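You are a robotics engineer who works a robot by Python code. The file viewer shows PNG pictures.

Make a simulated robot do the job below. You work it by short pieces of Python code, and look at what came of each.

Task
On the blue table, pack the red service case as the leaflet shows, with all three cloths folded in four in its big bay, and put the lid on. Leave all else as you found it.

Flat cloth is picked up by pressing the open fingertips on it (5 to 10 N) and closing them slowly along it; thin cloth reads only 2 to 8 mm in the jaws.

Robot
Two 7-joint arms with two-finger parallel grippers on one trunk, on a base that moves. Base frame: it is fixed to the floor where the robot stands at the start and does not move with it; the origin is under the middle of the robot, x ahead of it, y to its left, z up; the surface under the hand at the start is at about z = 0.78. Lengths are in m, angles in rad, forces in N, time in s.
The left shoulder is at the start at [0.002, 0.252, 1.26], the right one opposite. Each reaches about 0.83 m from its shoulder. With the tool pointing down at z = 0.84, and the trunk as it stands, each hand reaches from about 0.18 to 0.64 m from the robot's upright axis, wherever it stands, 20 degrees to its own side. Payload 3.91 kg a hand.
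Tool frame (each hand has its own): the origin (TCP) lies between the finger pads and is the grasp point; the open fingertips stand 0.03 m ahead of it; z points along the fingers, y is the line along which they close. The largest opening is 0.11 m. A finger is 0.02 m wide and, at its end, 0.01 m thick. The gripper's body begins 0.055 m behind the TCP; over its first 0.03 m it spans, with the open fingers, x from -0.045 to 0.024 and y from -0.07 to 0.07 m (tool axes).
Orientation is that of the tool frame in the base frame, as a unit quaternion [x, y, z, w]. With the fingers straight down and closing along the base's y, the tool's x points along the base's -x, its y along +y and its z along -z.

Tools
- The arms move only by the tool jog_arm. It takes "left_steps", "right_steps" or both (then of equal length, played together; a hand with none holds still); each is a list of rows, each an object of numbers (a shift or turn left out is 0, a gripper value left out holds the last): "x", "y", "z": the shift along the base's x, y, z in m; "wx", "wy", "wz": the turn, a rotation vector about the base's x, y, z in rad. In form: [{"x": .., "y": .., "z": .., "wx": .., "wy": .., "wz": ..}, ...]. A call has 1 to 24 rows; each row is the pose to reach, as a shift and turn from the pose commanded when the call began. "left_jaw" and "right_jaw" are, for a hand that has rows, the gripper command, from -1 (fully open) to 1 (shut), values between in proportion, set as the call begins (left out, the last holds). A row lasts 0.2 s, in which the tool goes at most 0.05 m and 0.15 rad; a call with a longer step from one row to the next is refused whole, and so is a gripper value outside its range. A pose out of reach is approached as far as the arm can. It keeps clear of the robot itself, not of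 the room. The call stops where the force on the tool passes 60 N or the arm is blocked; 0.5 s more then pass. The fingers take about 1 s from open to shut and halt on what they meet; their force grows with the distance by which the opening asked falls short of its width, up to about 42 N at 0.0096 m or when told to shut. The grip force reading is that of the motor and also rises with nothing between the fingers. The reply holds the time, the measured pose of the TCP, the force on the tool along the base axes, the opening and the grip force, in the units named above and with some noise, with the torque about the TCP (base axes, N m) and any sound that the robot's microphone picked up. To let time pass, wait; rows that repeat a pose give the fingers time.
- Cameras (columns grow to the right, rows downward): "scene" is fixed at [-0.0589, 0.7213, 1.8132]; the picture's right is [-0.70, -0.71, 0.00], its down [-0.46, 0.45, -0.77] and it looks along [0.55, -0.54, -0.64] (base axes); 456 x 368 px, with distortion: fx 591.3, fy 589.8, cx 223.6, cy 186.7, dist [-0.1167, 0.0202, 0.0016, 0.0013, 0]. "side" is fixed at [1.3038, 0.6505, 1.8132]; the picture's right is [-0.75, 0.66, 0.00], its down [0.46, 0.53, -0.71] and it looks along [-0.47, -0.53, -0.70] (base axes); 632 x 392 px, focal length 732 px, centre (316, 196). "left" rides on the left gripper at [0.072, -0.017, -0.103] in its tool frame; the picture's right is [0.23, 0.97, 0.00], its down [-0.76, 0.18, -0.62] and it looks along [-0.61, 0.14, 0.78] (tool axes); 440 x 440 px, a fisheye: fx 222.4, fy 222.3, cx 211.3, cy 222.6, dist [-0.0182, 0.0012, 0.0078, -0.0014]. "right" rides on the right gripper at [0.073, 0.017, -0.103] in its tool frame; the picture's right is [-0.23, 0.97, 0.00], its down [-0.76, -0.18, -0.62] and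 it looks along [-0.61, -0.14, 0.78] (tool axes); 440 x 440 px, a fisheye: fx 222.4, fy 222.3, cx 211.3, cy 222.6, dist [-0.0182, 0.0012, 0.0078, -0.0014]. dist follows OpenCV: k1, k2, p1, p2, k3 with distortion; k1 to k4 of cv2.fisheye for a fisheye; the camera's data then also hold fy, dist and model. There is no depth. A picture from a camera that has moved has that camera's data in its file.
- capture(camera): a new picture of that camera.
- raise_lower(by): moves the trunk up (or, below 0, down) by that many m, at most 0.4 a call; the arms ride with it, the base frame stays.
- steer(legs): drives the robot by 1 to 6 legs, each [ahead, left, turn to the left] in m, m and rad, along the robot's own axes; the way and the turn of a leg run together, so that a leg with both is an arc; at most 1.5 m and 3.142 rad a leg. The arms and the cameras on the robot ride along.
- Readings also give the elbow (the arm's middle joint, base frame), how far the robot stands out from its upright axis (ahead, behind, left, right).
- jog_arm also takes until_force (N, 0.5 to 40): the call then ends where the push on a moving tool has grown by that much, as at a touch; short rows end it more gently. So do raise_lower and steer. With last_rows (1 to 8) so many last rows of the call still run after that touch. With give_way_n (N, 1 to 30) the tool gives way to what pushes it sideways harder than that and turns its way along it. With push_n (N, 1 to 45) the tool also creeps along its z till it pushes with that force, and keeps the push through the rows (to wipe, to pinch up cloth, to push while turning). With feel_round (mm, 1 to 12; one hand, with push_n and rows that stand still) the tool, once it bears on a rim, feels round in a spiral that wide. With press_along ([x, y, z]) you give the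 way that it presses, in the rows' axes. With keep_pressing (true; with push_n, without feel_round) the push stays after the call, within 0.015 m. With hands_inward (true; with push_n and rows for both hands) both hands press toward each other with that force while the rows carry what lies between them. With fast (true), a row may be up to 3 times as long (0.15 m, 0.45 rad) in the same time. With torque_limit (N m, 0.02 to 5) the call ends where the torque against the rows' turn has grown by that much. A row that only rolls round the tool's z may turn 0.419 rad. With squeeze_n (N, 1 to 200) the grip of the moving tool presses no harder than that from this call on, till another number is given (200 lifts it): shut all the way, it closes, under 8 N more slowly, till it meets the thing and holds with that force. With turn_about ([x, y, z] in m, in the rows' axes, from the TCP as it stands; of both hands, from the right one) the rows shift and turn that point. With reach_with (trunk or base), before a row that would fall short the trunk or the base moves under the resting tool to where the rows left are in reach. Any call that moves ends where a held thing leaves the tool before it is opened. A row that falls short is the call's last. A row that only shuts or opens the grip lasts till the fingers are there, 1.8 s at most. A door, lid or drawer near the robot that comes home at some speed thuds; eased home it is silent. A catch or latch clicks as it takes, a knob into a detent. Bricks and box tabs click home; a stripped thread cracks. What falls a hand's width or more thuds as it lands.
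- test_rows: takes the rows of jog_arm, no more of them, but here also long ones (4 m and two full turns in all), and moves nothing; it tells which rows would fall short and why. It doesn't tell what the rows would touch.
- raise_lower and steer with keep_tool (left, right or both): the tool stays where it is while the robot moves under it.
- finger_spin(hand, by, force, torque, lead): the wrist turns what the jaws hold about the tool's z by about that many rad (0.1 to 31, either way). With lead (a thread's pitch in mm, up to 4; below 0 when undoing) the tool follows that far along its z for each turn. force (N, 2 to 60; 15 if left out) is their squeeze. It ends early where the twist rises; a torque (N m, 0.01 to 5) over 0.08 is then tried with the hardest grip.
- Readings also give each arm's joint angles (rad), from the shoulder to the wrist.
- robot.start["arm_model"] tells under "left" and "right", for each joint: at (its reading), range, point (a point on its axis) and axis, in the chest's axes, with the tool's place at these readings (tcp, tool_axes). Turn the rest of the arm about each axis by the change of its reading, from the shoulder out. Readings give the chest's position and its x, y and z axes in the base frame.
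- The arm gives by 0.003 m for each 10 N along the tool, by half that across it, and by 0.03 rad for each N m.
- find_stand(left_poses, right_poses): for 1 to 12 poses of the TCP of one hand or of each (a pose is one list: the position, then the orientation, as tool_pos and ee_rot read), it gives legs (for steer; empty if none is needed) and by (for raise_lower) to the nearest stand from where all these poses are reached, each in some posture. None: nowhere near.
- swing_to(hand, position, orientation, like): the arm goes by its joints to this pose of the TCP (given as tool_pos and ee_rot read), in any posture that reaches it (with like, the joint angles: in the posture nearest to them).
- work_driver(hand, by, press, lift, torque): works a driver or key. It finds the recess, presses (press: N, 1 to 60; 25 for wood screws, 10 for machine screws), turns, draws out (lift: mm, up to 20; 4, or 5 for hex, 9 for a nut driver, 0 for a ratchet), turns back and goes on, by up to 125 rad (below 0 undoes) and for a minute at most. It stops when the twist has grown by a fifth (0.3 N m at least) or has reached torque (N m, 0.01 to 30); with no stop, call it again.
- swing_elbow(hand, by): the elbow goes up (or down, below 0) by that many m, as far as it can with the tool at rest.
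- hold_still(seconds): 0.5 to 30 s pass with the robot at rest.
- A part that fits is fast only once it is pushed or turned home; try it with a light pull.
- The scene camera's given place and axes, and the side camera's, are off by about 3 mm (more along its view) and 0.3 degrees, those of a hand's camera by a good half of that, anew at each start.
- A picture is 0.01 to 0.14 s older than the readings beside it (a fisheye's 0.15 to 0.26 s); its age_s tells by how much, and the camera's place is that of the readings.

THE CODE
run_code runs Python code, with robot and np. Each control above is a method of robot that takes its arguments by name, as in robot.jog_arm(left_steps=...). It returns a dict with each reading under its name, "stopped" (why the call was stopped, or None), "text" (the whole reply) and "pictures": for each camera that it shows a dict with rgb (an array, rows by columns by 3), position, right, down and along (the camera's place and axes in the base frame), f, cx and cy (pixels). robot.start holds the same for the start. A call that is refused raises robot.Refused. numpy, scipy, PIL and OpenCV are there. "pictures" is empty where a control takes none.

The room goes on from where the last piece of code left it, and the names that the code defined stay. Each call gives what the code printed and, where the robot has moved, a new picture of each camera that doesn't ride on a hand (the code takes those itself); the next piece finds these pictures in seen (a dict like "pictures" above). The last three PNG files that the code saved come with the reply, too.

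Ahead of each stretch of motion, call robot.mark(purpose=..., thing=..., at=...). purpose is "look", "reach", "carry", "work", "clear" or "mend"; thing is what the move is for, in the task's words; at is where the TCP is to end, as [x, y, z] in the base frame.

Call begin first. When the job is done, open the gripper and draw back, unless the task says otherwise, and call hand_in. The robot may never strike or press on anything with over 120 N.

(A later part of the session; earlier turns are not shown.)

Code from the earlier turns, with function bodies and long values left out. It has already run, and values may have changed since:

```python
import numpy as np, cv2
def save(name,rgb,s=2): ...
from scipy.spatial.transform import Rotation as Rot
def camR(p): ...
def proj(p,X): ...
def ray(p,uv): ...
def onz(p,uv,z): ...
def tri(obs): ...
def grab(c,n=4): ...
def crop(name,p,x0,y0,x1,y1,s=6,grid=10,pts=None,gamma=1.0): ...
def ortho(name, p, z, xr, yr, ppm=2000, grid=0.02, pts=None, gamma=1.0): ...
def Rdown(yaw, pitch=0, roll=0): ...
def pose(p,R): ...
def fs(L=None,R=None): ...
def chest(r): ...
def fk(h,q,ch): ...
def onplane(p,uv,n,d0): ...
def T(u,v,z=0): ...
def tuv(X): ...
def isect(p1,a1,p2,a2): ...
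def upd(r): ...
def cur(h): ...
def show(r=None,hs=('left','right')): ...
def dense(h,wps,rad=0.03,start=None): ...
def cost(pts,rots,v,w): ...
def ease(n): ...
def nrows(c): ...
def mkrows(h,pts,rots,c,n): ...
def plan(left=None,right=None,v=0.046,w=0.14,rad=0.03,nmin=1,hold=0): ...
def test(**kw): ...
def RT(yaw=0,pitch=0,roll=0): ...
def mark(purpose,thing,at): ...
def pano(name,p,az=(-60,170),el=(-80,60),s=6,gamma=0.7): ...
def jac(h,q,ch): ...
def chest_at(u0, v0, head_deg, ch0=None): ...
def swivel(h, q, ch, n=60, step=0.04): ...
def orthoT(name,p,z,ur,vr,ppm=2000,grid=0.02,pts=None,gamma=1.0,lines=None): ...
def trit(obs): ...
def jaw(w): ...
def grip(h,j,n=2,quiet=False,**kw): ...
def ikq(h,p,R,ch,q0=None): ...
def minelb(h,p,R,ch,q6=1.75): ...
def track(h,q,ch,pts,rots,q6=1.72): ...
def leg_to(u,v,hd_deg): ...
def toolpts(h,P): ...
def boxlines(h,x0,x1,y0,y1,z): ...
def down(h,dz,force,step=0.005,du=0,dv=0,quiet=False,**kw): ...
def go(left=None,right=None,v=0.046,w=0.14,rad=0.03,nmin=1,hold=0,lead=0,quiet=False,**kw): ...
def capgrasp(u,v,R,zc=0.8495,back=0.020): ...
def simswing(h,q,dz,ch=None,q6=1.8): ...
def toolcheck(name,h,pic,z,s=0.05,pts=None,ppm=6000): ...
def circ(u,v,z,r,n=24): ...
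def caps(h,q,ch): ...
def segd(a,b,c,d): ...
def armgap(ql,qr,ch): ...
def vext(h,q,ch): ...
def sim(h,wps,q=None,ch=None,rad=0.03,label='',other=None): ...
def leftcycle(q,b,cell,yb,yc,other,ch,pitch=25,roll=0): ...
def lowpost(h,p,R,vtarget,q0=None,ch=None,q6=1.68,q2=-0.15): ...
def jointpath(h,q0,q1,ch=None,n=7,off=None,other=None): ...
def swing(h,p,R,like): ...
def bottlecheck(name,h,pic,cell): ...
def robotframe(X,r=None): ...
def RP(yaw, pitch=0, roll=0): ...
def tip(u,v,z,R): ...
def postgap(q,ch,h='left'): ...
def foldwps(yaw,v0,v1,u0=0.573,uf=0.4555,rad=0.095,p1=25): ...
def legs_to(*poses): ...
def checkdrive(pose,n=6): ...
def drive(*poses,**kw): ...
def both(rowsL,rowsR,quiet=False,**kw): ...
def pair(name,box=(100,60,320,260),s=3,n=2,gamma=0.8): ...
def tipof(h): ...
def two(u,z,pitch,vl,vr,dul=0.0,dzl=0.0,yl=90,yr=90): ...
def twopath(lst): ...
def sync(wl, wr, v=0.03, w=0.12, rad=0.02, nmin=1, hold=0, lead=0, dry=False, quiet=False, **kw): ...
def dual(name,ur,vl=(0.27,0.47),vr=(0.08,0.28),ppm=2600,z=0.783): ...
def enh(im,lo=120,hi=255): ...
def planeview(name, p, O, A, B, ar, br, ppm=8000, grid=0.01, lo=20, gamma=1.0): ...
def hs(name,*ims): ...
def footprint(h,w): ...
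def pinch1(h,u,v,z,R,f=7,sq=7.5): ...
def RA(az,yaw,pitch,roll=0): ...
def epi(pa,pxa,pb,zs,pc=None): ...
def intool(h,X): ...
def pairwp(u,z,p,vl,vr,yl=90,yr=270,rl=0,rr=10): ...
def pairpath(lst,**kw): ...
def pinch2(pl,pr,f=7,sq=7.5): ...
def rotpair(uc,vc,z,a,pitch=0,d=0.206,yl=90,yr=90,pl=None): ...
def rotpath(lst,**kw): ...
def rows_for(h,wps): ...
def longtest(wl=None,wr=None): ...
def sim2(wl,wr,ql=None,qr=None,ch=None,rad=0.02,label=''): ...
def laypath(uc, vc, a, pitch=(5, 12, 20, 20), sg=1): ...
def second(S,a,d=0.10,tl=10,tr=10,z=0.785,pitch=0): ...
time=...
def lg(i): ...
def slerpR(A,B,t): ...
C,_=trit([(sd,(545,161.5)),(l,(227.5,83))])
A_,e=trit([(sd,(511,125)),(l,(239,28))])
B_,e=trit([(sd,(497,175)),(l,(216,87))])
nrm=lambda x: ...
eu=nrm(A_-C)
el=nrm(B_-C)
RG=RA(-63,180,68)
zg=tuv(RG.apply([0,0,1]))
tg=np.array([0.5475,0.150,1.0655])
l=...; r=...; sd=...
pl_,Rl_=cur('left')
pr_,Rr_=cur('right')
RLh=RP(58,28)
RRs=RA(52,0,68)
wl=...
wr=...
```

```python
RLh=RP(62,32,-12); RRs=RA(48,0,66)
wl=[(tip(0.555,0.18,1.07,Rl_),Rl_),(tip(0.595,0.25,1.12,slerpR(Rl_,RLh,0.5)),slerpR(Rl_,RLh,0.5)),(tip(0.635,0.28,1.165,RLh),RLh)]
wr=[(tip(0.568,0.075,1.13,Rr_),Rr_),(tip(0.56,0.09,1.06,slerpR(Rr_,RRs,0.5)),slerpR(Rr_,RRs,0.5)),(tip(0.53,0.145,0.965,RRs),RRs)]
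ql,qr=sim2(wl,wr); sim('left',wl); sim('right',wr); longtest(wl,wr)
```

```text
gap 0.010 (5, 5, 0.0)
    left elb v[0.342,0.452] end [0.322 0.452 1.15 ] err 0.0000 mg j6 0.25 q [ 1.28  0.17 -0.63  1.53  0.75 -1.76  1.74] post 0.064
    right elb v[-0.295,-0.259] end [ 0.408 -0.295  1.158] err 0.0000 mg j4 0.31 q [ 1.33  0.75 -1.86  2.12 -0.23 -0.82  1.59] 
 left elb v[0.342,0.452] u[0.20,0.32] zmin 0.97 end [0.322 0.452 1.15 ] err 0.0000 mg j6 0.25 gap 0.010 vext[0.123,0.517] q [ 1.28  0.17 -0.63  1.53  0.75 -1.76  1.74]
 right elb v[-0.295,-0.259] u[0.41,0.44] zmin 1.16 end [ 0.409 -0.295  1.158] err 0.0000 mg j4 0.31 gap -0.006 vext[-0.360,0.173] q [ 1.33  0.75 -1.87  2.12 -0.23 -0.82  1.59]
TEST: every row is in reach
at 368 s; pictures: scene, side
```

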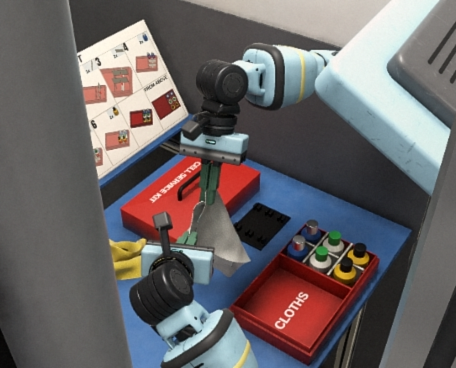

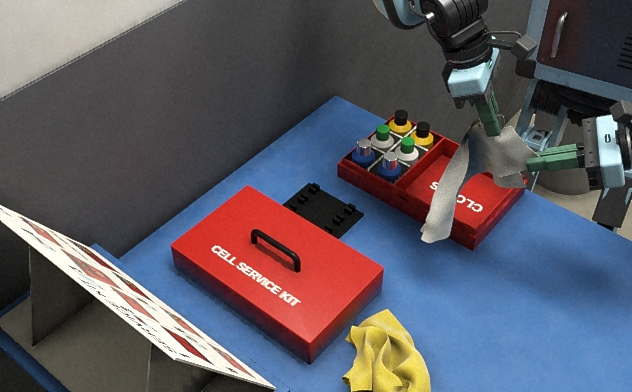

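```python
mark('reach','white cloth: second corner',wr[-1][0])
grip('right',jaw(0.045),2,quiet=True)
if sync(wl,wr,v=0.03,w=0.135) is not None:
    time.sleep(3)
    l=grab('left',3); r=grab('right',3); sd=grab('side',4); sc=grab('scene',4)
    hs('a.png',crop(None,l,0,0,440,440,1.6,40),crop(None,r,0,0,440,440,1.6,40))
    crop('b.png',sd,470,130,632,392,4,20)
```

```text
21 rows every row is in reach
t 374.1 stopped: None | base [0.0579, 0.1132, 0.367] chest [0.04, 0.1053, 1.2627] trunk [-0.515, 0.0]
  left uvz [0.6186 0.2853 1.19  ] zdir [ 0.533 -0.174 -0.828] yaw 64.5 F [ 0.   0.1 -0.3] w 0.0019 gf 17.4 elb [0.321 0.451 1.149] q [ 1.27  0.17 -0.63  1.54  0.74 -1.76  1.74]
  right uvz [0.512  0.1248 0.977 ] zdir [ 0.611  0.678 -0.409] yaw 48.0 F [-0.2 -0.3  0.1] w 0.0456 gf 0.0 elb [ 0.408 -0.295  1.158] q [ 1.32  0.74 -1.86  2.12 -0.22 -0.82  1.58]
  >> left joints allow a turn about the tool's z of: [5.061, -1.745]
  >> right joints allow a turn about the tool's z of: [3.316, -5.236]
  >> stops so far: 2
at 376 s; pictures: scene, side, a.png, b.png
```

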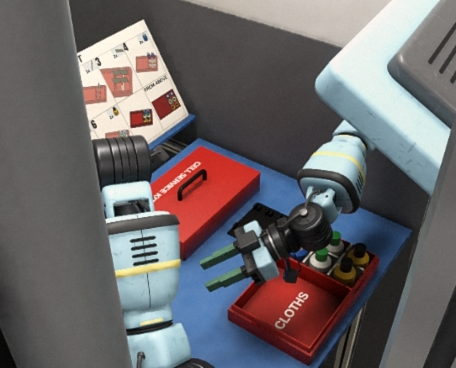

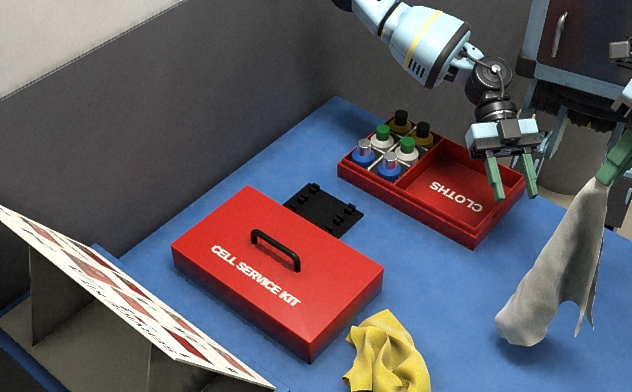

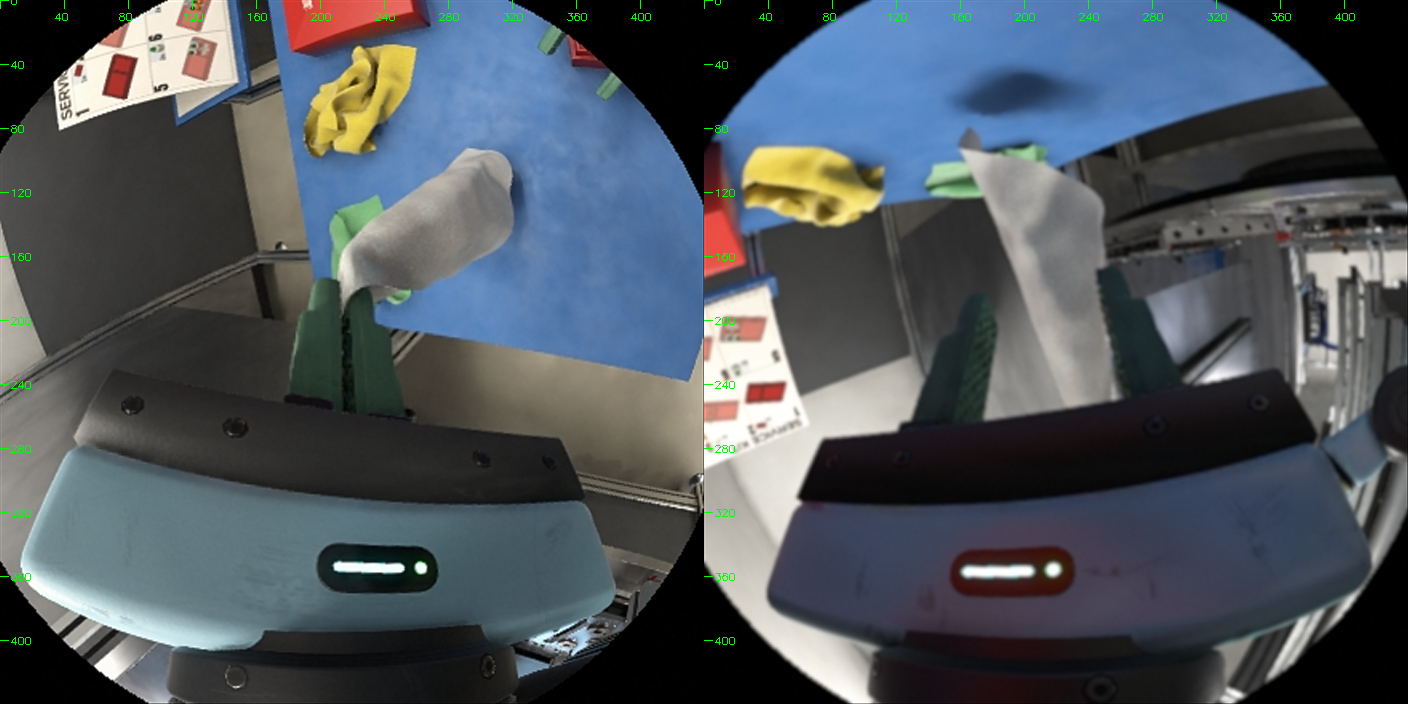

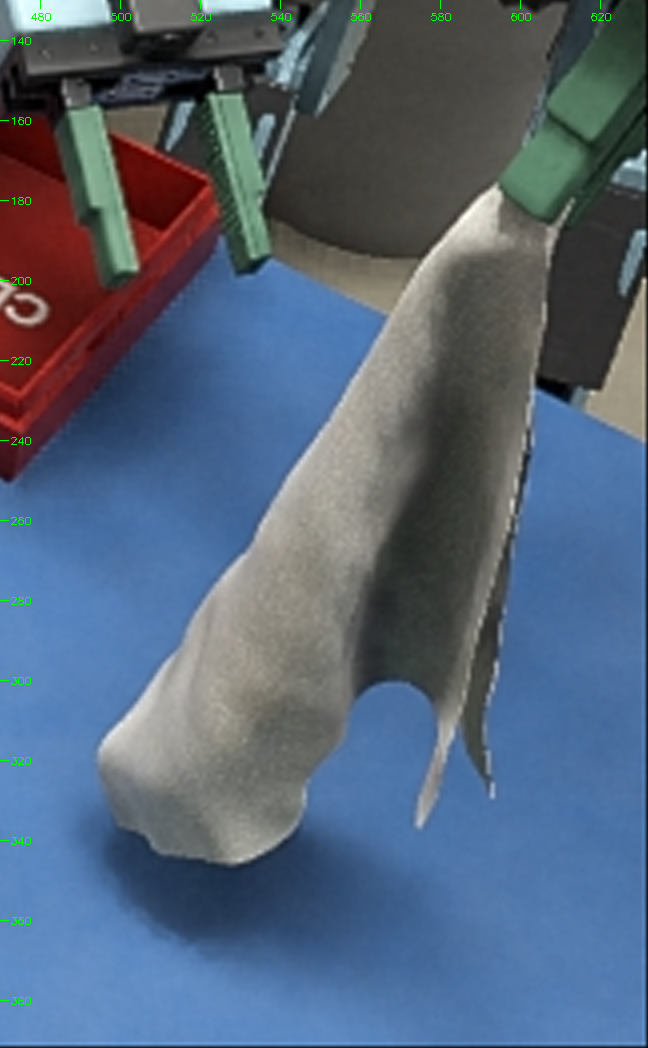

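```python
l=grab('left',3); r=grab('right',3); sd=grab('side',5)
t0=tipof('left'); print(t0)
for px in [(575,336),(593,329),(567,300),(528,345),(495,320)]:
    print(px)
    for z in (0.80,0.88,0.91,0.93,0.95):
        X=onz(sd,[px],z)[0]; print('   ',np.round(tuv(X),3),'d %.3f'%np.linalg.norm(tuv(X)-t0),np.round(proj(l,X)[0]),np.round(proj(r,X)[0]))
hs('a.png',crop(None,l,190,80,340,230,4,10,gamma=0.8),crop(None,r,140,60,290,260,4,10))
```

```text
[0.6346 0.28   1.1651]
(575, 336)
    [0.582 0.322 0.8  ] d 0.371 [333. 150.] [252.  60.]
    [0.645 0.331 0.88 ] d 0.290 [296. 160.] [236. 119.]
    [0.669 0.334 0.91 ] d 0.263 [279. 165.] [231. 139.]
    [0.685 0.336 0.93 ] d 0.247 [267. 168.] [227. 152.]
    [0.701 0.339 0.95 ] d 0.233 [254. 172.] [224. 164.]
(593, 329)
    [0.55  0.339 0.8  ] d 0.379 [347. 160.] [275.  55.]
    [0.616 0.346 0.88 ] d 0.293 [311. 169.] [256. 115.]
    [0.641 0.349 0.91 ] d 0.264 [295. 174.] [249. 136.]
    [0.657 0.351 0.93 ] d 0.247 [283. 178.] [244. 149.]
    [0.674 0.353 0.95 ] d 0.231 [270. 181.] [240. 161.]
(567, 300)
    [0.522 0.278 0.8  ] d 0.382 [361. 132.] [268.  35.]
    [0.59  0.291 0.88 ] d 0.289 [325. 141.] [247. 108.]
    [0.616 0.296 0.91 ] d 0.256 [308. 145.] [240. 133.]
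    [0.633 0.299 0.93 ] d 0.236 [296. 148.] [235. 148.]
    [0.65  0.302 0.95 ] d 0.217 [282. 152.] [231. 162.]
(528, 345)
    [0.647 0.27  0.8  ] d 0.365 [302. 124.] [197.  72.]
    [0.706 0.283 0.88 ] d 0.294 [264. 134.] [191. 129.]
    [0.728 0.288 0.91 ] d 0.272 [247. 139.] [189. 149.]
    [0.742 0.292 0.93 ] d 0.259 [236. 143.] [188. 161.]
    [0.757 0.295 0.95 ] d 0.248 [223. 147.] [187. 172.]
(495, 320)
    [0.637 0.204 0.8  ] d 0.373 [304.  94.] [163.  64.]
    [0.697 0.222 0.88 ] d 0.298 [265. 103.] [162. 130.]
    [0.719 0.229 0.91 ] d 0.274 [248. 107.] [163. 152.]
    [0.734 0.234 0.93 ] d 0.259 [236. 111.] [164. 165.]
    [0.749 0.238 0.95 ] d 0.247 [223. 115.] [164. 177.]
at 376 s; pictures: a.png
```

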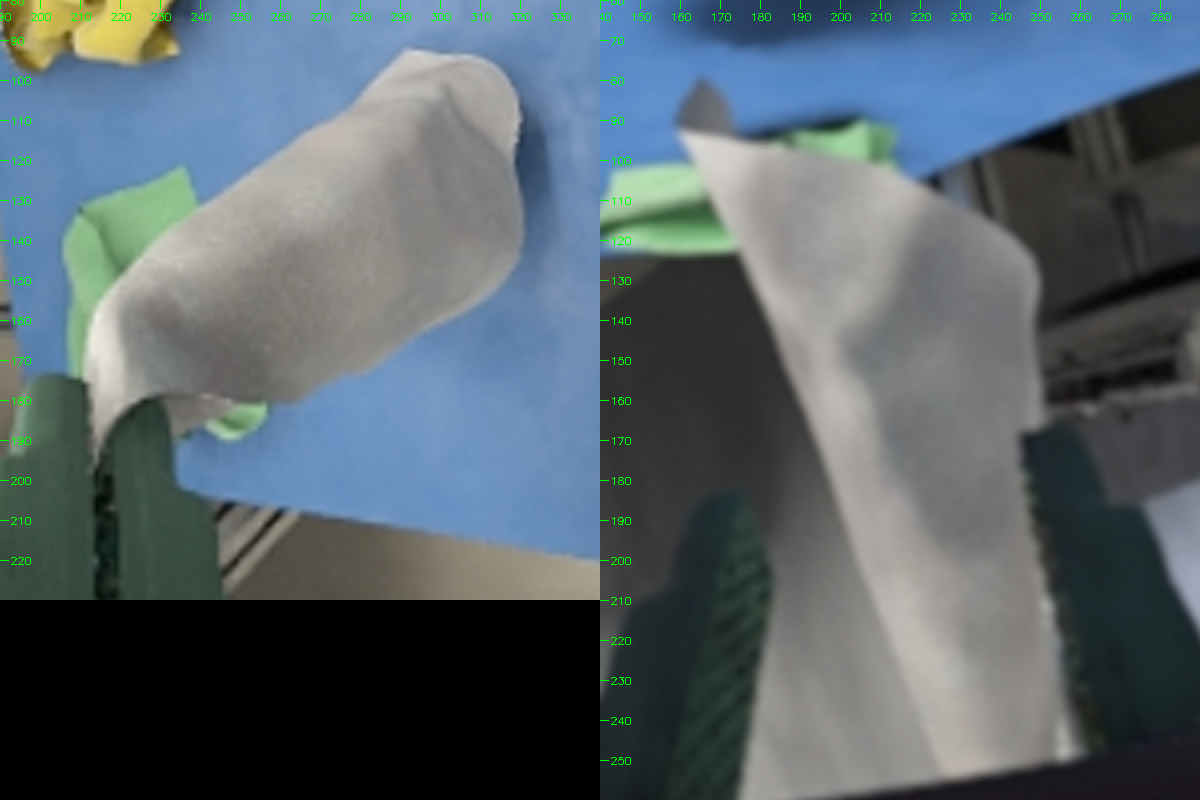

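```python
pl_,Rl_=cur('left')
RLh2=RA(-62,0,33); print(np.round(tuv(RLh2.apply([0,0,1])),2),np.round(tuv(RLh2.apply([1,0,0])),2),(RLh2*Rl_.inv()).as_rotvec())
wl=[(tip(0.625,0.255,1.165,RLh2),RLh2)]
sim('left',wl)
mark('reach','white cloth: turn its free corner toward the right hand',wl[-1][0])
if test(left=wl,w=0.12):
    go(left=wl,w=0.12)
    time.sleep(3)
    l=grab('left',3); r=grab('right',3); sd=grab('side',4); sc=grab('scene',4)
    hs('a.png',crop(None,l,0,0,440,440,1.6,40),crop(None,r,0,0,440,440,1.6,40))
    crop('b.png',sd,470,130,632,392,4,20)
```

```text
[ 0.26 -0.48 -0.84] [-0.39  0.74 -0.54] [ 0.7803 -0.4478 -1.9376]
 left elb v[0.451,0.487] u[0.31,0.33] zmin 1.15 end [0.326 0.476 1.198] err 0.0000 mg j6 0.24 gap 0.188 vext[0.207,0.552] q [ 1.43  0.25 -0.79  1.26  1.33 -1.62 -0.45]
20 rows: every row is in reach
t 380.4 stopped: None | base [0.0579, 0.1132, 0.367] chest [0.0399, 0.1052, 1.2627] trunk [-0.515, 0.0]
  left uvz [0.6175 0.2697 1.1901] zdir [ 0.259 -0.478 -0.839] yaw -62.1 F [-0.1 -0.2  0.1] w 0.0019 gf 16.8 elb [0.326 0.474 1.196] q [ 1.42  0.25 -0.77  1.26  1.3  -1.64 -0.46]
  >> left joints allow a turn about the tool's z of: [2.443, -3.665]
  >> stops so far: 2
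at 382 s; pictures: scene, side, a.png, b.png
```

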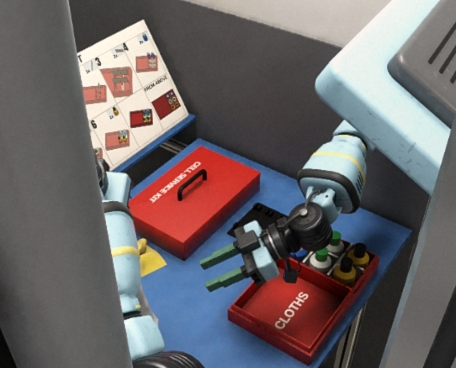

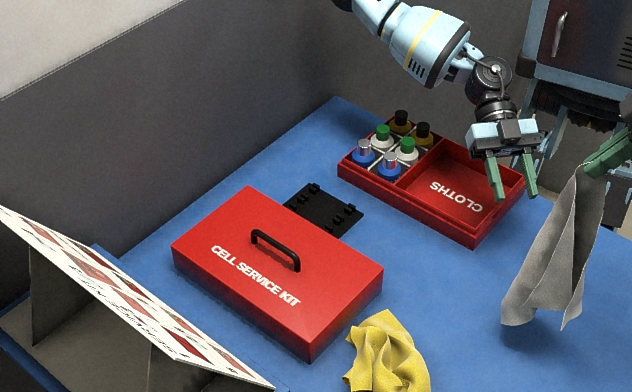

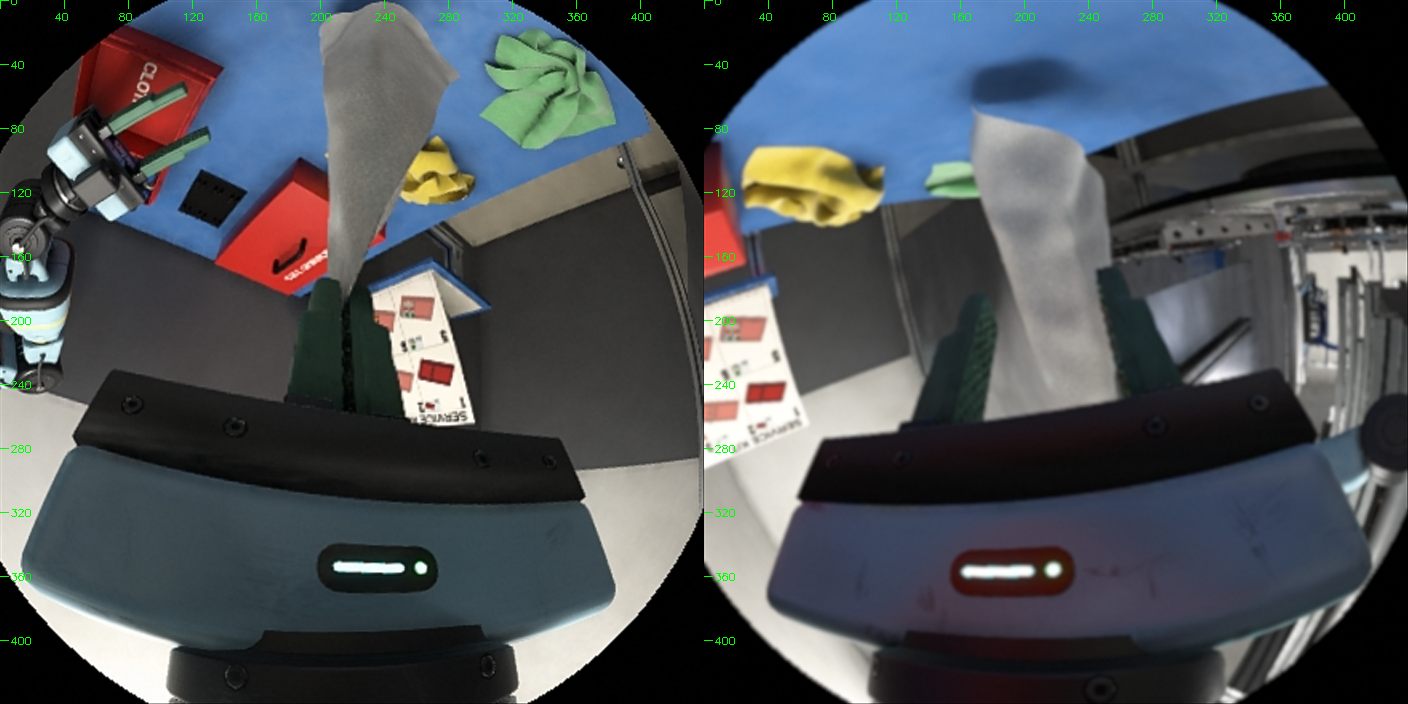

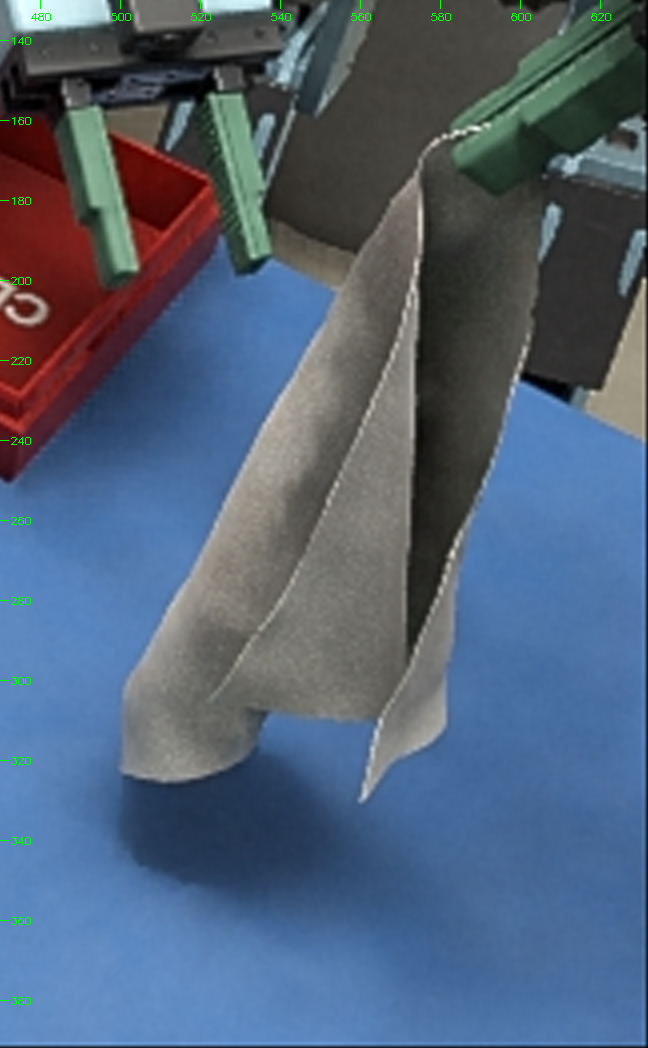

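```python
l=grab('left',3); r=grab('right',3); sd=grab('side',5)
print('Tn',trit([(sd,(560,330)),(l,(286,47))]))
for px in [(522,305),(581,311),(500,322)]:
    print(px)
    for z in (0.82,0.88,0.91,0.93,0.95):
        X=onz(sd,[px],z)[0]; print('   ',np.round(tuv(X),3),'d %.3f'%np.linalg.norm(tuv(X)-tipof('left')),np.round(proj(l,X)[0]),np.round(proj(r,X)[0]))
def RL_(xaz,laz,lean):
    # camera side toward azimuth xaz, fingers leaning by lean toward azimuth laz
    ax=T(np.sin(np.radians(laz)),-np.cos(np.radians(laz)),0)
    return Rot.from_rotvec(ax*np.radians(lean))*RT(xaz-180)
print((RL_(118,-62,33)*RLh2.inv()).magnitude())
for uu,vv,ln,laz in[(0.52,0.19,38,-85),(0.54,0.17,40,-85),(0.54,0.15,38,-75)]:
    A=RL_(55,laz,ln); B=RA(100,0,62)
    wl=[(tip(uu,vv,1.15,A),A)]; wr=[(tip(uu+0.08,vv-0.13,0.965,B),B)]
    sim2(wl,wr); sim('left',wl); longtest(wl,wr)
```

```text
Tn (array([0.6828, 0.3098, 0.9225]), [array([-2.4, -1.9]), array([ 2.3, -1.5])])
(522, 305)
    [0.597 0.228 0.82 ] d 0.347 [212.  21.] [200.  64.]
    [0.644 0.241 0.88 ] d 0.286 [236.  44.] [193. 118.]
    [0.668 0.247 0.91 ] d 0.259 [249.  58.] [191. 143.]
    [0.684 0.251 0.93 ] d 0.242 [259.  69.] [189. 158.]
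    [0.7   0.255 0.95 ] d 0.228 [269.  81.] [188. 171.]
(581, 311)
    [0.545 0.31  0.82 ] d 0.358 [219. -28.] [271.  61.]
    [0.596 0.317 0.88 ] d 0.293 [247.  -6.] [255. 110.]
    [0.622 0.321 0.91 ] d 0.263 [264.   9.] [248. 133.]
    [0.639 0.324 0.93 ] d 0.245 [275.  20.] [243. 148.]
    [0.656 0.326 0.95 ] d 0.228 [288.  33.] [238. 161.]
(500, 322)
    [0.651 0.217 0.82 ] d 0.348 [231.  41.] [168.  81.]
    [0.695 0.23  0.88 ] d 0.294 [253.  65.] [167. 130.]
    [0.718 0.237 0.91 ] d 0.272 [266.  80.] [168. 151.]
    [0.733 0.241 0.93 ] d 0.259 [274.  91.] [168. 164.]
    [0.747 0.246 0.95 ] d 0.247 [283. 102.] [168. 176.]
6.206335383118182e-17
 gap 0.167 (5, 5, 0.57)
    left elb v[0.475,0.487] end [0.308 0.485 1.152] err 0.0000 mg j6 0.34 q [ 1.28  0.29 -0.76  1.6   1.51 -1.66 -1.25] post 0.052
    right elb v[-0.334,-0.295] end [ 0.417 -0.302  1.206] err 0.0000 mg j4 0.39 q [ 1.51  0.78 -1.9   1.32 -0.28  0.85  1.36] 
 left elb v[0.475,0.487] u[0.31,0.33] zmin 1.15 end [0.308 0.485 1.152] err 0.0000 mg j6 0.34 gap 0.116 vext[0.161,0.552] q [ 1.28  0.29 -0.76  1.6   1.51 -1.66 -1.25]
TEST: every row is in reach
 gap 0.167 (5, 5, 0.57)
    left elb v[0.467,0.478] end [0.318 0.467 1.155] err 0.0000 mg j6 0.37 q [ 1.3   0.23 -0.78  1.5   1.5  -1.62 -1.29] post 0.056
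    right elb v[-0.338,-0.295] end [ 0.418 -0.299  1.202] err 0.0000 mg j4 0.39 q [ 1.5   0.77 -1.87  1.21 -0.28  0.95  1.34] 
 left elb v[0.467,0.478] u[0.32,0.33] zmin 1.15 end [0.318 0.467 1.155] err 0.0000 mg j6 0.37 gap 0.115 vext[0.141,0.543] q [ 1.3   0.23 -0.78  1.5   1.5  -1.62 -1.29]
TEST: every row is in reach
 gap 0.167 (5, 5, 0.57)
    left elb v[0.464,0.476] end [0.32  0.464 1.158] err 0.0000 mg j6 0.37 q [ 1.31  0.22 -0.84  1.59  1.39 -1.56 -1.22] post 0.057
    right elb v[-0.345,-0.295] end [ 0.412 -0.309  1.202] err 0.0000 mg j4 0.39 q [ 1.49  0.8  -1.86  1.21 -0.29  0.98  1.33] 
 left elb v[0.464,0.476] u[0.32,0.33] zmin 1.16 end [0.32  0.464 1.158] err 0.0000 mg j6 0.37 gap 0.105 vext[0.121,0.541] q [ 1.31  0.22 -0.84  1.59  1.39 -1.56 -1.22]
TEST: every row is in reach
at 382 s; pictures: scene, side
```

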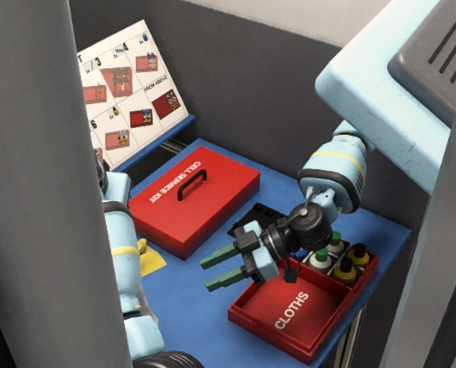

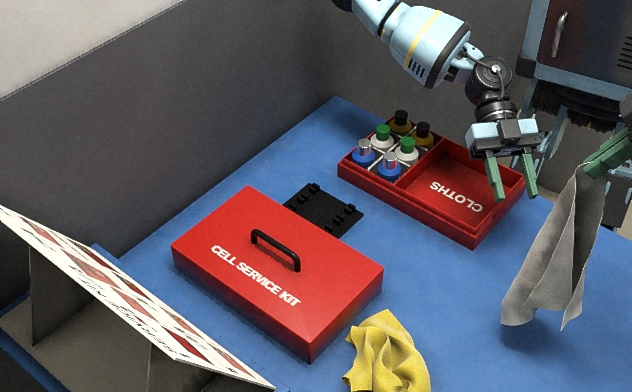

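```python
A=RL_(52,-80,37); B=RA(92,0,62)
wl=[(tip(0.535,0.205,1.165,A),A)]; wr=[(tip(0.605,0.095,0.975,B),B)]
sim2(wl,wr); sim('left',wl)
mark('reach','white cloth: second corner',wr[-1][0])
if sync(wl,wr,v=0.02,w=0.11) is not None:
    time.sleep(3)
    l=grab('left',3); r=grab('right',3); sd=grab('side',4); sc=grab('scene',4)
    hs('a.png',crop(None,l,0,0,440,440,1.6,40),crop(None,r,0,0,440,440,1.6,40))
    hs('b.png',crop(None,sd,440,90,610,310,4,20),crop(None,sc,110,190,260,340,4,20))
```

```text
gap 0.163 (5, 5, 0.57)
    left elb v[0.475,0.491] end [0.311 0.491 1.166] err 0.0000 mg j6 0.34 q [ 1.33  0.3  -0.76  1.57  1.5  -1.66 -1.33] post 0.051
    right elb v[-0.322,-0.295] end [ 0.422 -0.297  1.219] err 0.0000 mg j4 0.39 q [ 1.57  0.76 -1.96  1.45 -0.22  0.61  1.43] 
 left elb v[0.475,0.491] u[0.31,0.33] zmin 1.17 end [0.311 0.491 1.166] err 0.0000 mg j6 0.34 gap 0.141 vext[0.176,0.556] q [ 1.33  0.3  -0.76  1.57  1.5  -1.66 -1.33]
12 rows every row is in reach
t 385.1 stopped: None | base [0.0579, 0.1132, 0.367] chest [0.0398, 0.1052, 1.2629] trunk [-0.515, 0.0]
  left uvz [0.5322 0.2227 1.1885] zdir [ 0.108 -0.597 -0.795] yaw -121.4 F [ 0.2 -0.1  0. ] w 0.0019 gf 17.0 elb [0.31  0.493 1.167] q [ 1.33  0.31 -0.78  1.57  1.51 -1.65 -1.33]
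  right uvz [0.606  0.0691 0.9897] zdir [-0.031  0.882 -0.47 ] yaw 92.0 F [-0.1  0.   0. ] w 0.0456 gf 0.0 elb [ 0.421 -0.297  1.218] q [ 1.56  0.76 -1.94  1.45 -0.24  0.61  1.44]
  >> left joints allow a turn about the tool's z of: [1.571, -4.363]
  >> right joints allow a turn about the tool's z of: [2.094, -4.887]
  >> stops so far: 2
at 388 s; pictures: scene, side, a.png, b.png
```

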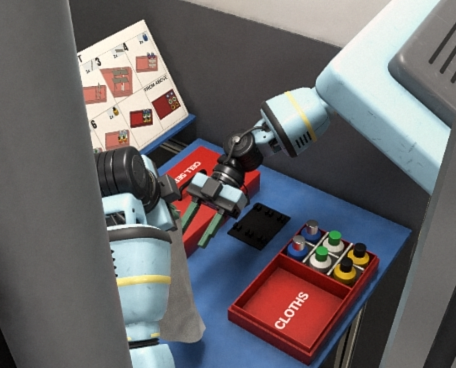

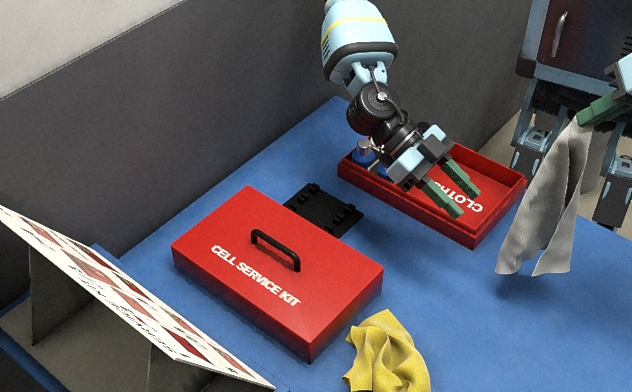

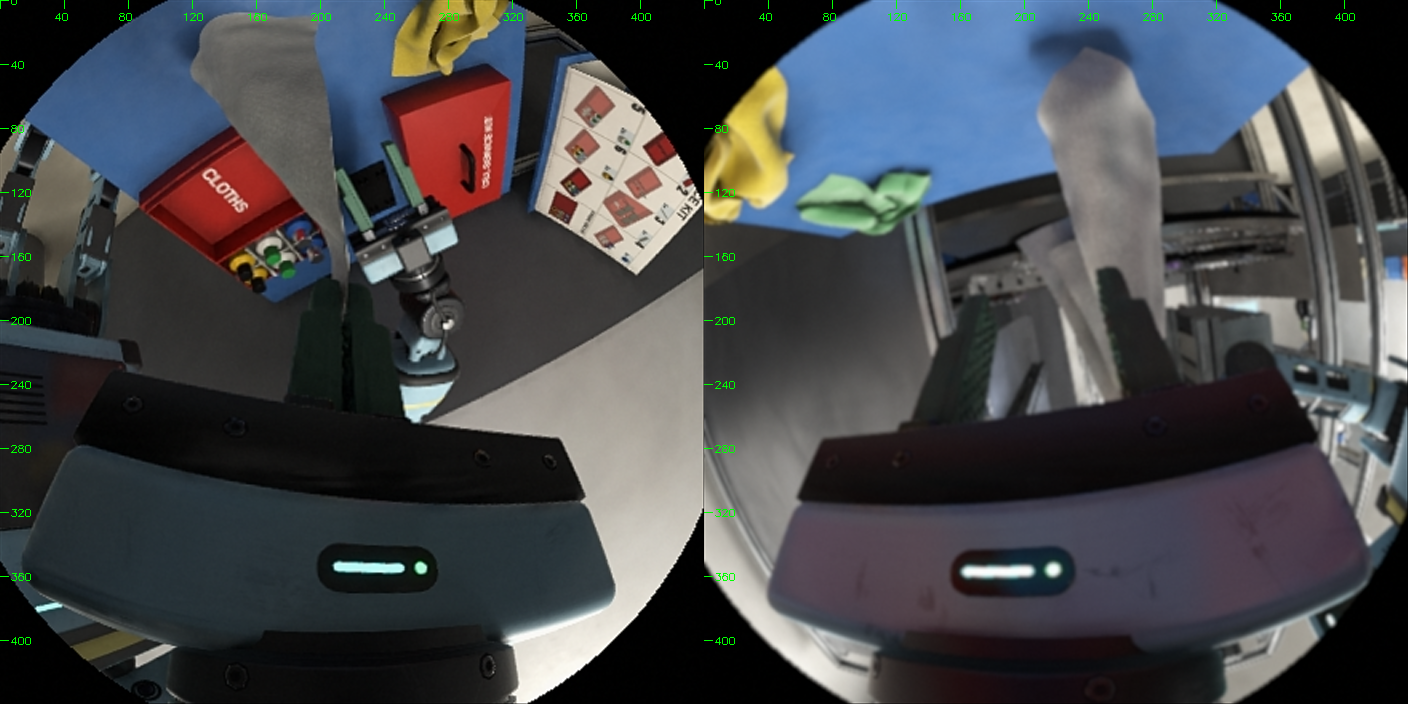

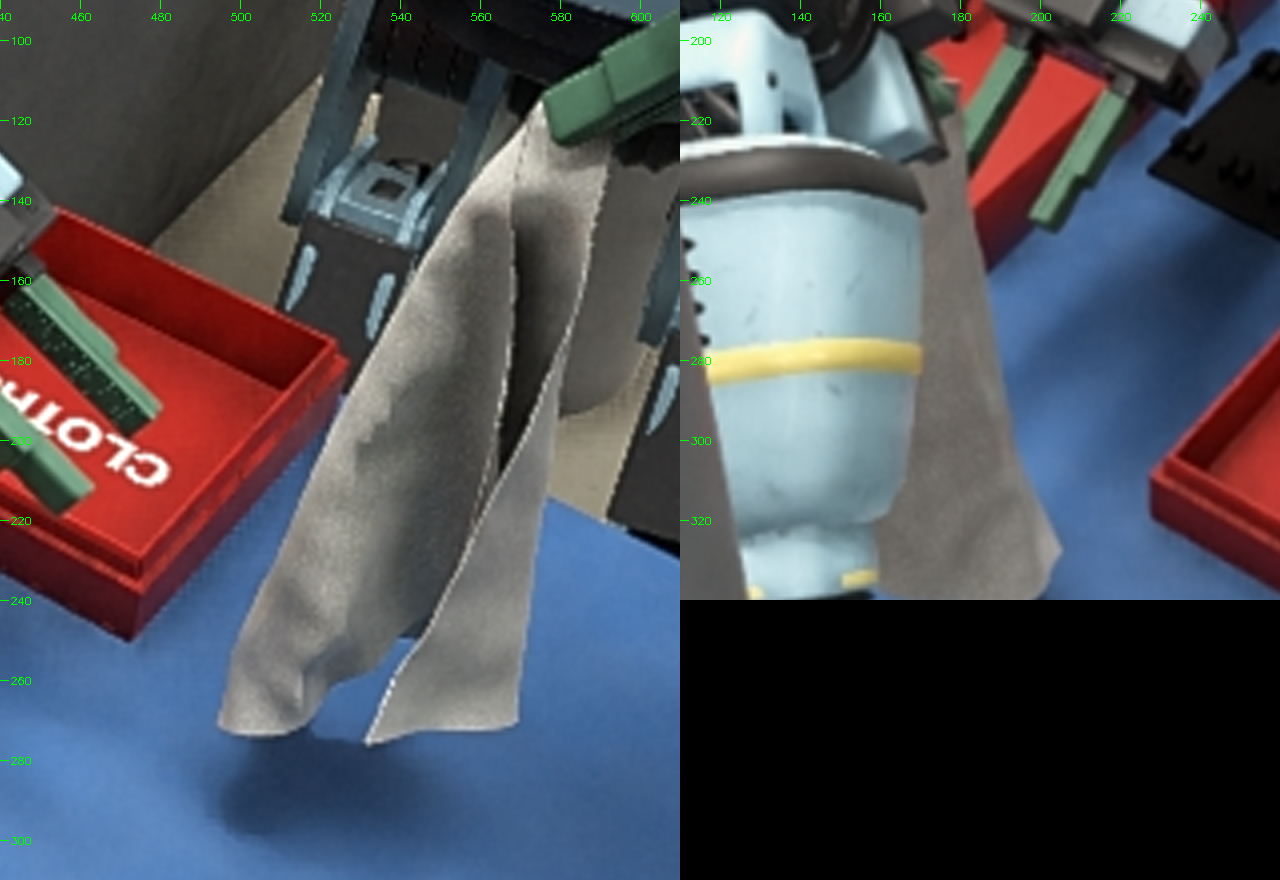

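```python
l=grab('left',3); r=grab('right',5); sd=grab('side',6)
hs('a.png',crop(None,r,170,90,300,260,5,10,gamma=0.7),crop(None,sd,510,190,590,290,8,10))
print('Tn',trit([(sd,(532,276)),(r,(195,150))]))
for px in [(532,276),(569,271),(548,245),(558,222)]:
    print(px)
    for z in (0.89,0.91,0.93,0.95,0.97,0.99):
        X=onz(sd,[px],z)[0]; print('   ',np.round(tuv(X),3),'d %.3f'%np.linalg.norm(tuv(X)-tipof('left')),np.round(proj(l,X)[0]),np.round(proj(r,X)[0]))
```

```text
Tn (array([0.6253, 0.2354, 0.9272]), [array([-1. ,  1.1]), array([1.5, 0.7])])
(532, 276)
    [0.59  0.227 0.89 ] d 0.281 [174.  13.] [217. 117.]
    [0.607 0.232 0.91 ] d 0.266 [187.   8.] [207. 135.]
    [0.625 0.236 0.93 ] d 0.253 [203.   3.] [197. 153.]
    [0.642 0.241 0.95 ] d 0.242 [220.  -1.] [188. 170.]
    [0.659 0.245 0.97 ] d 0.234 [239.  -5.] [180. 187.]
    [0.677 0.25  0.99 ] d 0.229 [260.  -9.] [172. 203.]
(569, 271)
    [0.542 0.269 0.89 ] d 0.282 [130.   8.] [250. 119.]
    [0.561 0.272 0.91 ] d 0.265 [142.   1.] [240. 134.]
    [0.579 0.276 0.93 ] d 0.249 [157.  -6.] [231. 150.]
    [0.597 0.279 0.95 ] d 0.236 [173. -13.] [222. 165.]
    [0.616 0.283 0.97 ] d 0.225 [192. -20.] [213. 181.]
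    [0.634 0.287 0.99 ] d 0.217 [214. -27.] [204. 196.]
(548, 245)
    [0.513 0.216 0.89 ] d 0.276 [130.  44.] [276. 105.]
    [0.532 0.221 0.91 ] d 0.255 [141.  39.] [265. 123.]
    [0.551 0.226 0.93 ] d 0.236 [154.  34.] [253. 140.]
    [0.57 0.23 0.95] d 0.219 [169.  28.] [242. 158.]
    [0.589 0.235 0.97 ] d 0.204 [186.  22.] [230. 176.]
    [0.608 0.24  0.99 ] d 0.192 [205.  17.] [219. 194.]
(558, 222)
    [0.453 0.205 0.89 ] d 0.287 [102.  71.] [321.  99.]
    [0.473 0.21  0.91 ] d 0.262 [111.  67.] [309. 116.]
    [0.494 0.215 0.93 ] d 0.239 [122.  62.] [298. 133.]
    [0.514 0.22  0.95 ] d 0.216 [134.  56.] [285. 151.]
    [0.534 0.225 0.97 ] d 0.196 [148.  50.] [272. 169.]
    [0.555 0.23  0.99 ] d 0.177 [165.  44.] [259. 187.]
at 388 s; pictures: a.png
```

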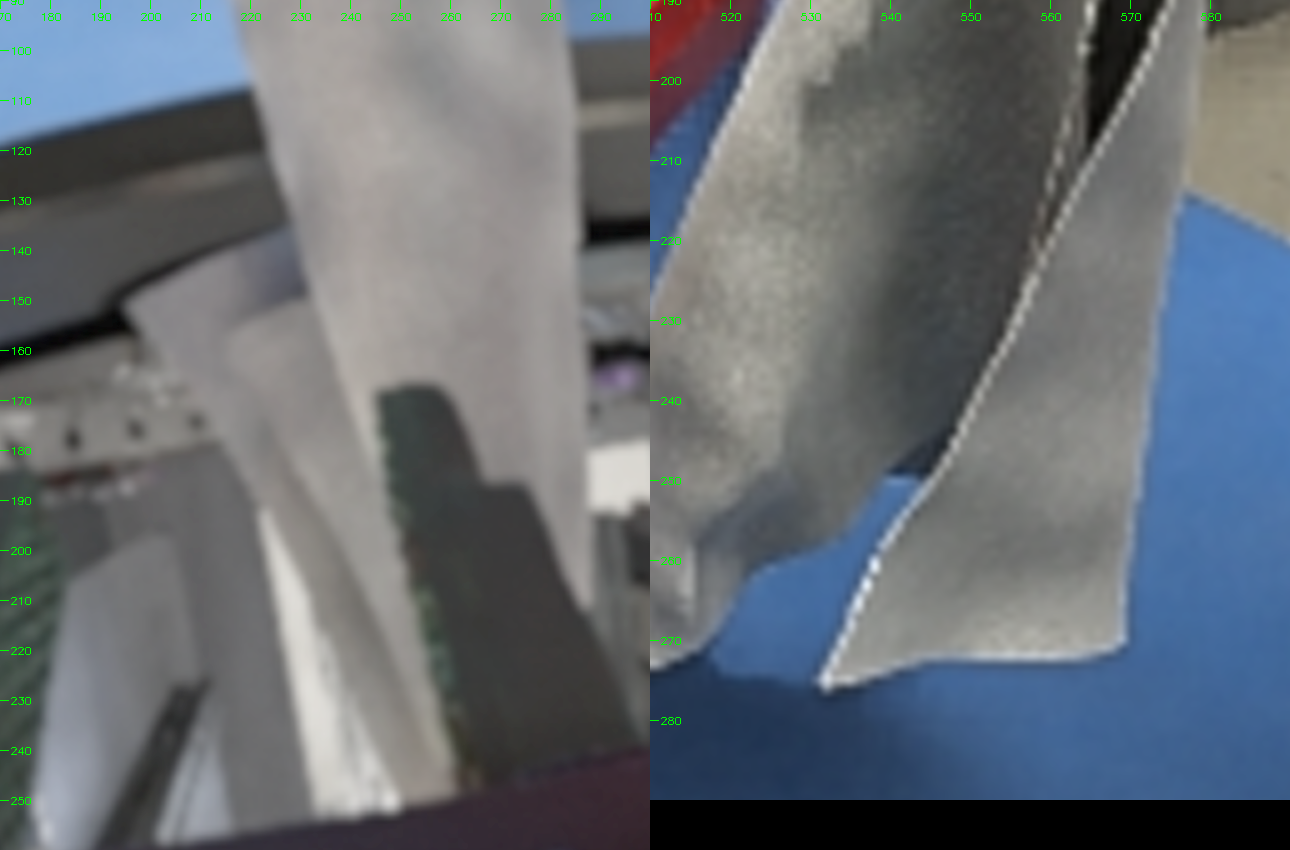

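```python
def Rzy(z,y):
    z=nrm(T(*z)); y=T(*y); y=nrm(y-z*(y@z)); return Rot.from_matrix(np.c_[np.cross(y,z),y,z])
B=Rzy((-0.38,0.48,-0.79),(-0.52,-0.81,-0.25)); print(np.round(tuv(B.apply([1,0,0])),2),(B*cur('right')[1].inv()).magnitude())
for uu,vv,zz,ln,laz in[(0.475,0.14,1.19,40,-92),(0.485,0.14,1.19,42,-90)]:
    A=RL_(45,laz,ln)
    wl=[(tip(uu,vv,zz,A),A)]; wr=[(tip(uu+0.12,vv-0.025,1.01,B),B)]
    ql,qr=sim2(wl,wr); sim('left',wl); 
    w2=[(tip(uu+0.075,vv+0.02,0.945,B),B)]; sim('right',w2,q=qr,other=ql)
    longtest(wl+wl,wr+w2)
```

```text
[ 0.76 -0.32 -0.56] 1.0404851525632337
 gap 0.124 (5, 2, 0.95)
    left elb v[0.464,0.493] end [0.322 0.464 1.167] err 0.0000 mg j6 0.33 q [ 1.33  0.22 -0.78  1.68  1.6  -1.68 -1.22] post 0.049
    right elb v[-0.298,-0.186] end [ 0.459 -0.186  1.276] err 0.0000 mg j3 0.54 q [ 1.78  0.41 -2.03  1.1  -0.59  1.22  1.07] 
 left elb v[0.464,0.493] u[0.31,0.32] zmin 1.17 end [0.322 0.464 1.167] err 0.0000 mg j6 0.33 gap 0.161 vext[0.111,0.558] q [ 1.33  0.22 -0.78  1.68  1.6  -1.68 -1.22]
 right elb v[-0.186,-0.166] u[0.46,0.46] zmin 1.25 end [ 0.461 -0.166  1.248] err 0.0000 mg j3 0.51 gap 0.097 vext[-0.251,0.190] q [ 1.69  0.35 -2.06  1.2  -0.63  1.01  1.12]
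TEST: every row is in reach
 gap 0.125 (5, 2, 0.95)
    left elb v[0.465,0.493] end [0.321 0.465 1.163] err 0.0000 mg j6 0.36 q [ 1.32  0.22 -0.76  1.67  1.59 -1.64 -1.25] post 0.049
    right elb v[-0.298,-0.178] end [ 0.46  -0.178  1.272] err 0.0000 mg j3 0.54 q [ 1.76  0.39 -2.02  1.03 -0.58  1.25  1.04] 
 left elb v[0.465,0.493] u[0.31,0.32] zmin 1.16 end [0.321 0.465 1.163] err 0.0000 mg j6 0.36 gap 0.157 vext[0.112,0.558] q [ 1.32  0.22 -0.76  1.67  1.59 -1.64 -1.25]
 right elb v[-0.178,-0.160] u[0.46,0.46] zmin 1.24 end [ 0.461 -0.16   1.244] err 0.0000 mg j3 0.51 gap 0.095 vext[-0.243,0.190] q [ 1.68  0.33 -2.05  1.14 -0.62  1.05  1.1 ]
TEST: every row is in reach
at 388 s; pictures: scene, side
```

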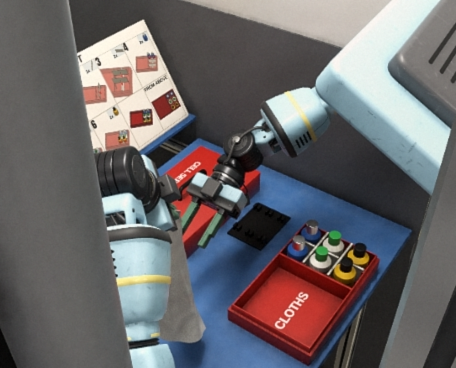

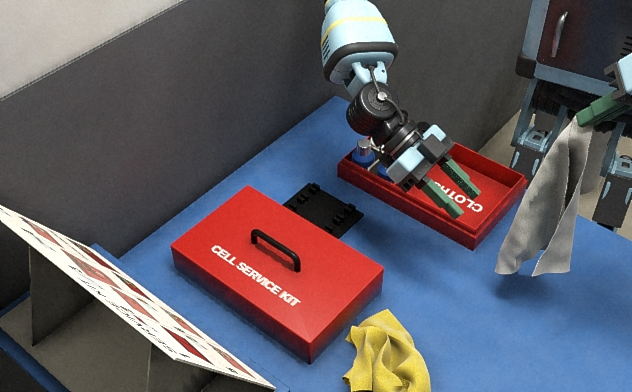

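```python
A=RL_(45,-92,41); uu,vv=0.478,0.145
wl=[(tip(uu,vv,1.19,A),A)]; wr=[(tip(uu+0.122,vv-0.035,1.005,B),B)]
mark('reach','white cloth: second corner',wr[-1][0])
if sync(wl,wr,v=0.015,w=0.11) is not None:
    time.sleep(3)
    l=grab('left',3); r=grab('right',4); sd=grab('side',5); sc=grab('scene',4)
    hs('a.png',crop(None,l,0,0,440,440,1.6,40),crop(None,r,0,0,440,440,1.6,40,gamma=0.8))
    hs('b.png',crop(None,sd,440,50,610,270,4,20),crop(None,sc,130,170,280,340,4,20))
```

```text
11 rows every row is in reach
t 390.9 stopped: None | base [0.0579, 0.1132, 0.367] chest [0.0397, 0.105, 1.2629] trunk [-0.515, 0.0]
  left uvz [0.4784 0.1645 1.2132] zdir [-0.025 -0.653 -0.757] yaw -127.3 F [ 0.2 -0.   0.2] w 0.0019 gf 16.4 elb [0.321 0.467 1.165] q [ 1.32  0.23 -0.76  1.68  1.61 -1.67 -1.23]
  right uvz [0.6116 0.0952 1.0286] zdir [-0.375  0.482 -0.792] yaw 147.4 F [-0.3 -0.1 -0.2] w 0.0456 gf 0.0 elb [ 0.459 -0.188  1.27 ] q [ 1.76  0.42 -2.01  1.07 -0.61  1.23  1.06]
  >> left joints allow a turn about the tool's z of: [1.745, -4.189]
  >> right joints allow a turn about the tool's z of: [2.094, -4.189]
  >> stops so far: 2
at 394 s; pictures: scene, side, a.png, b.png
```

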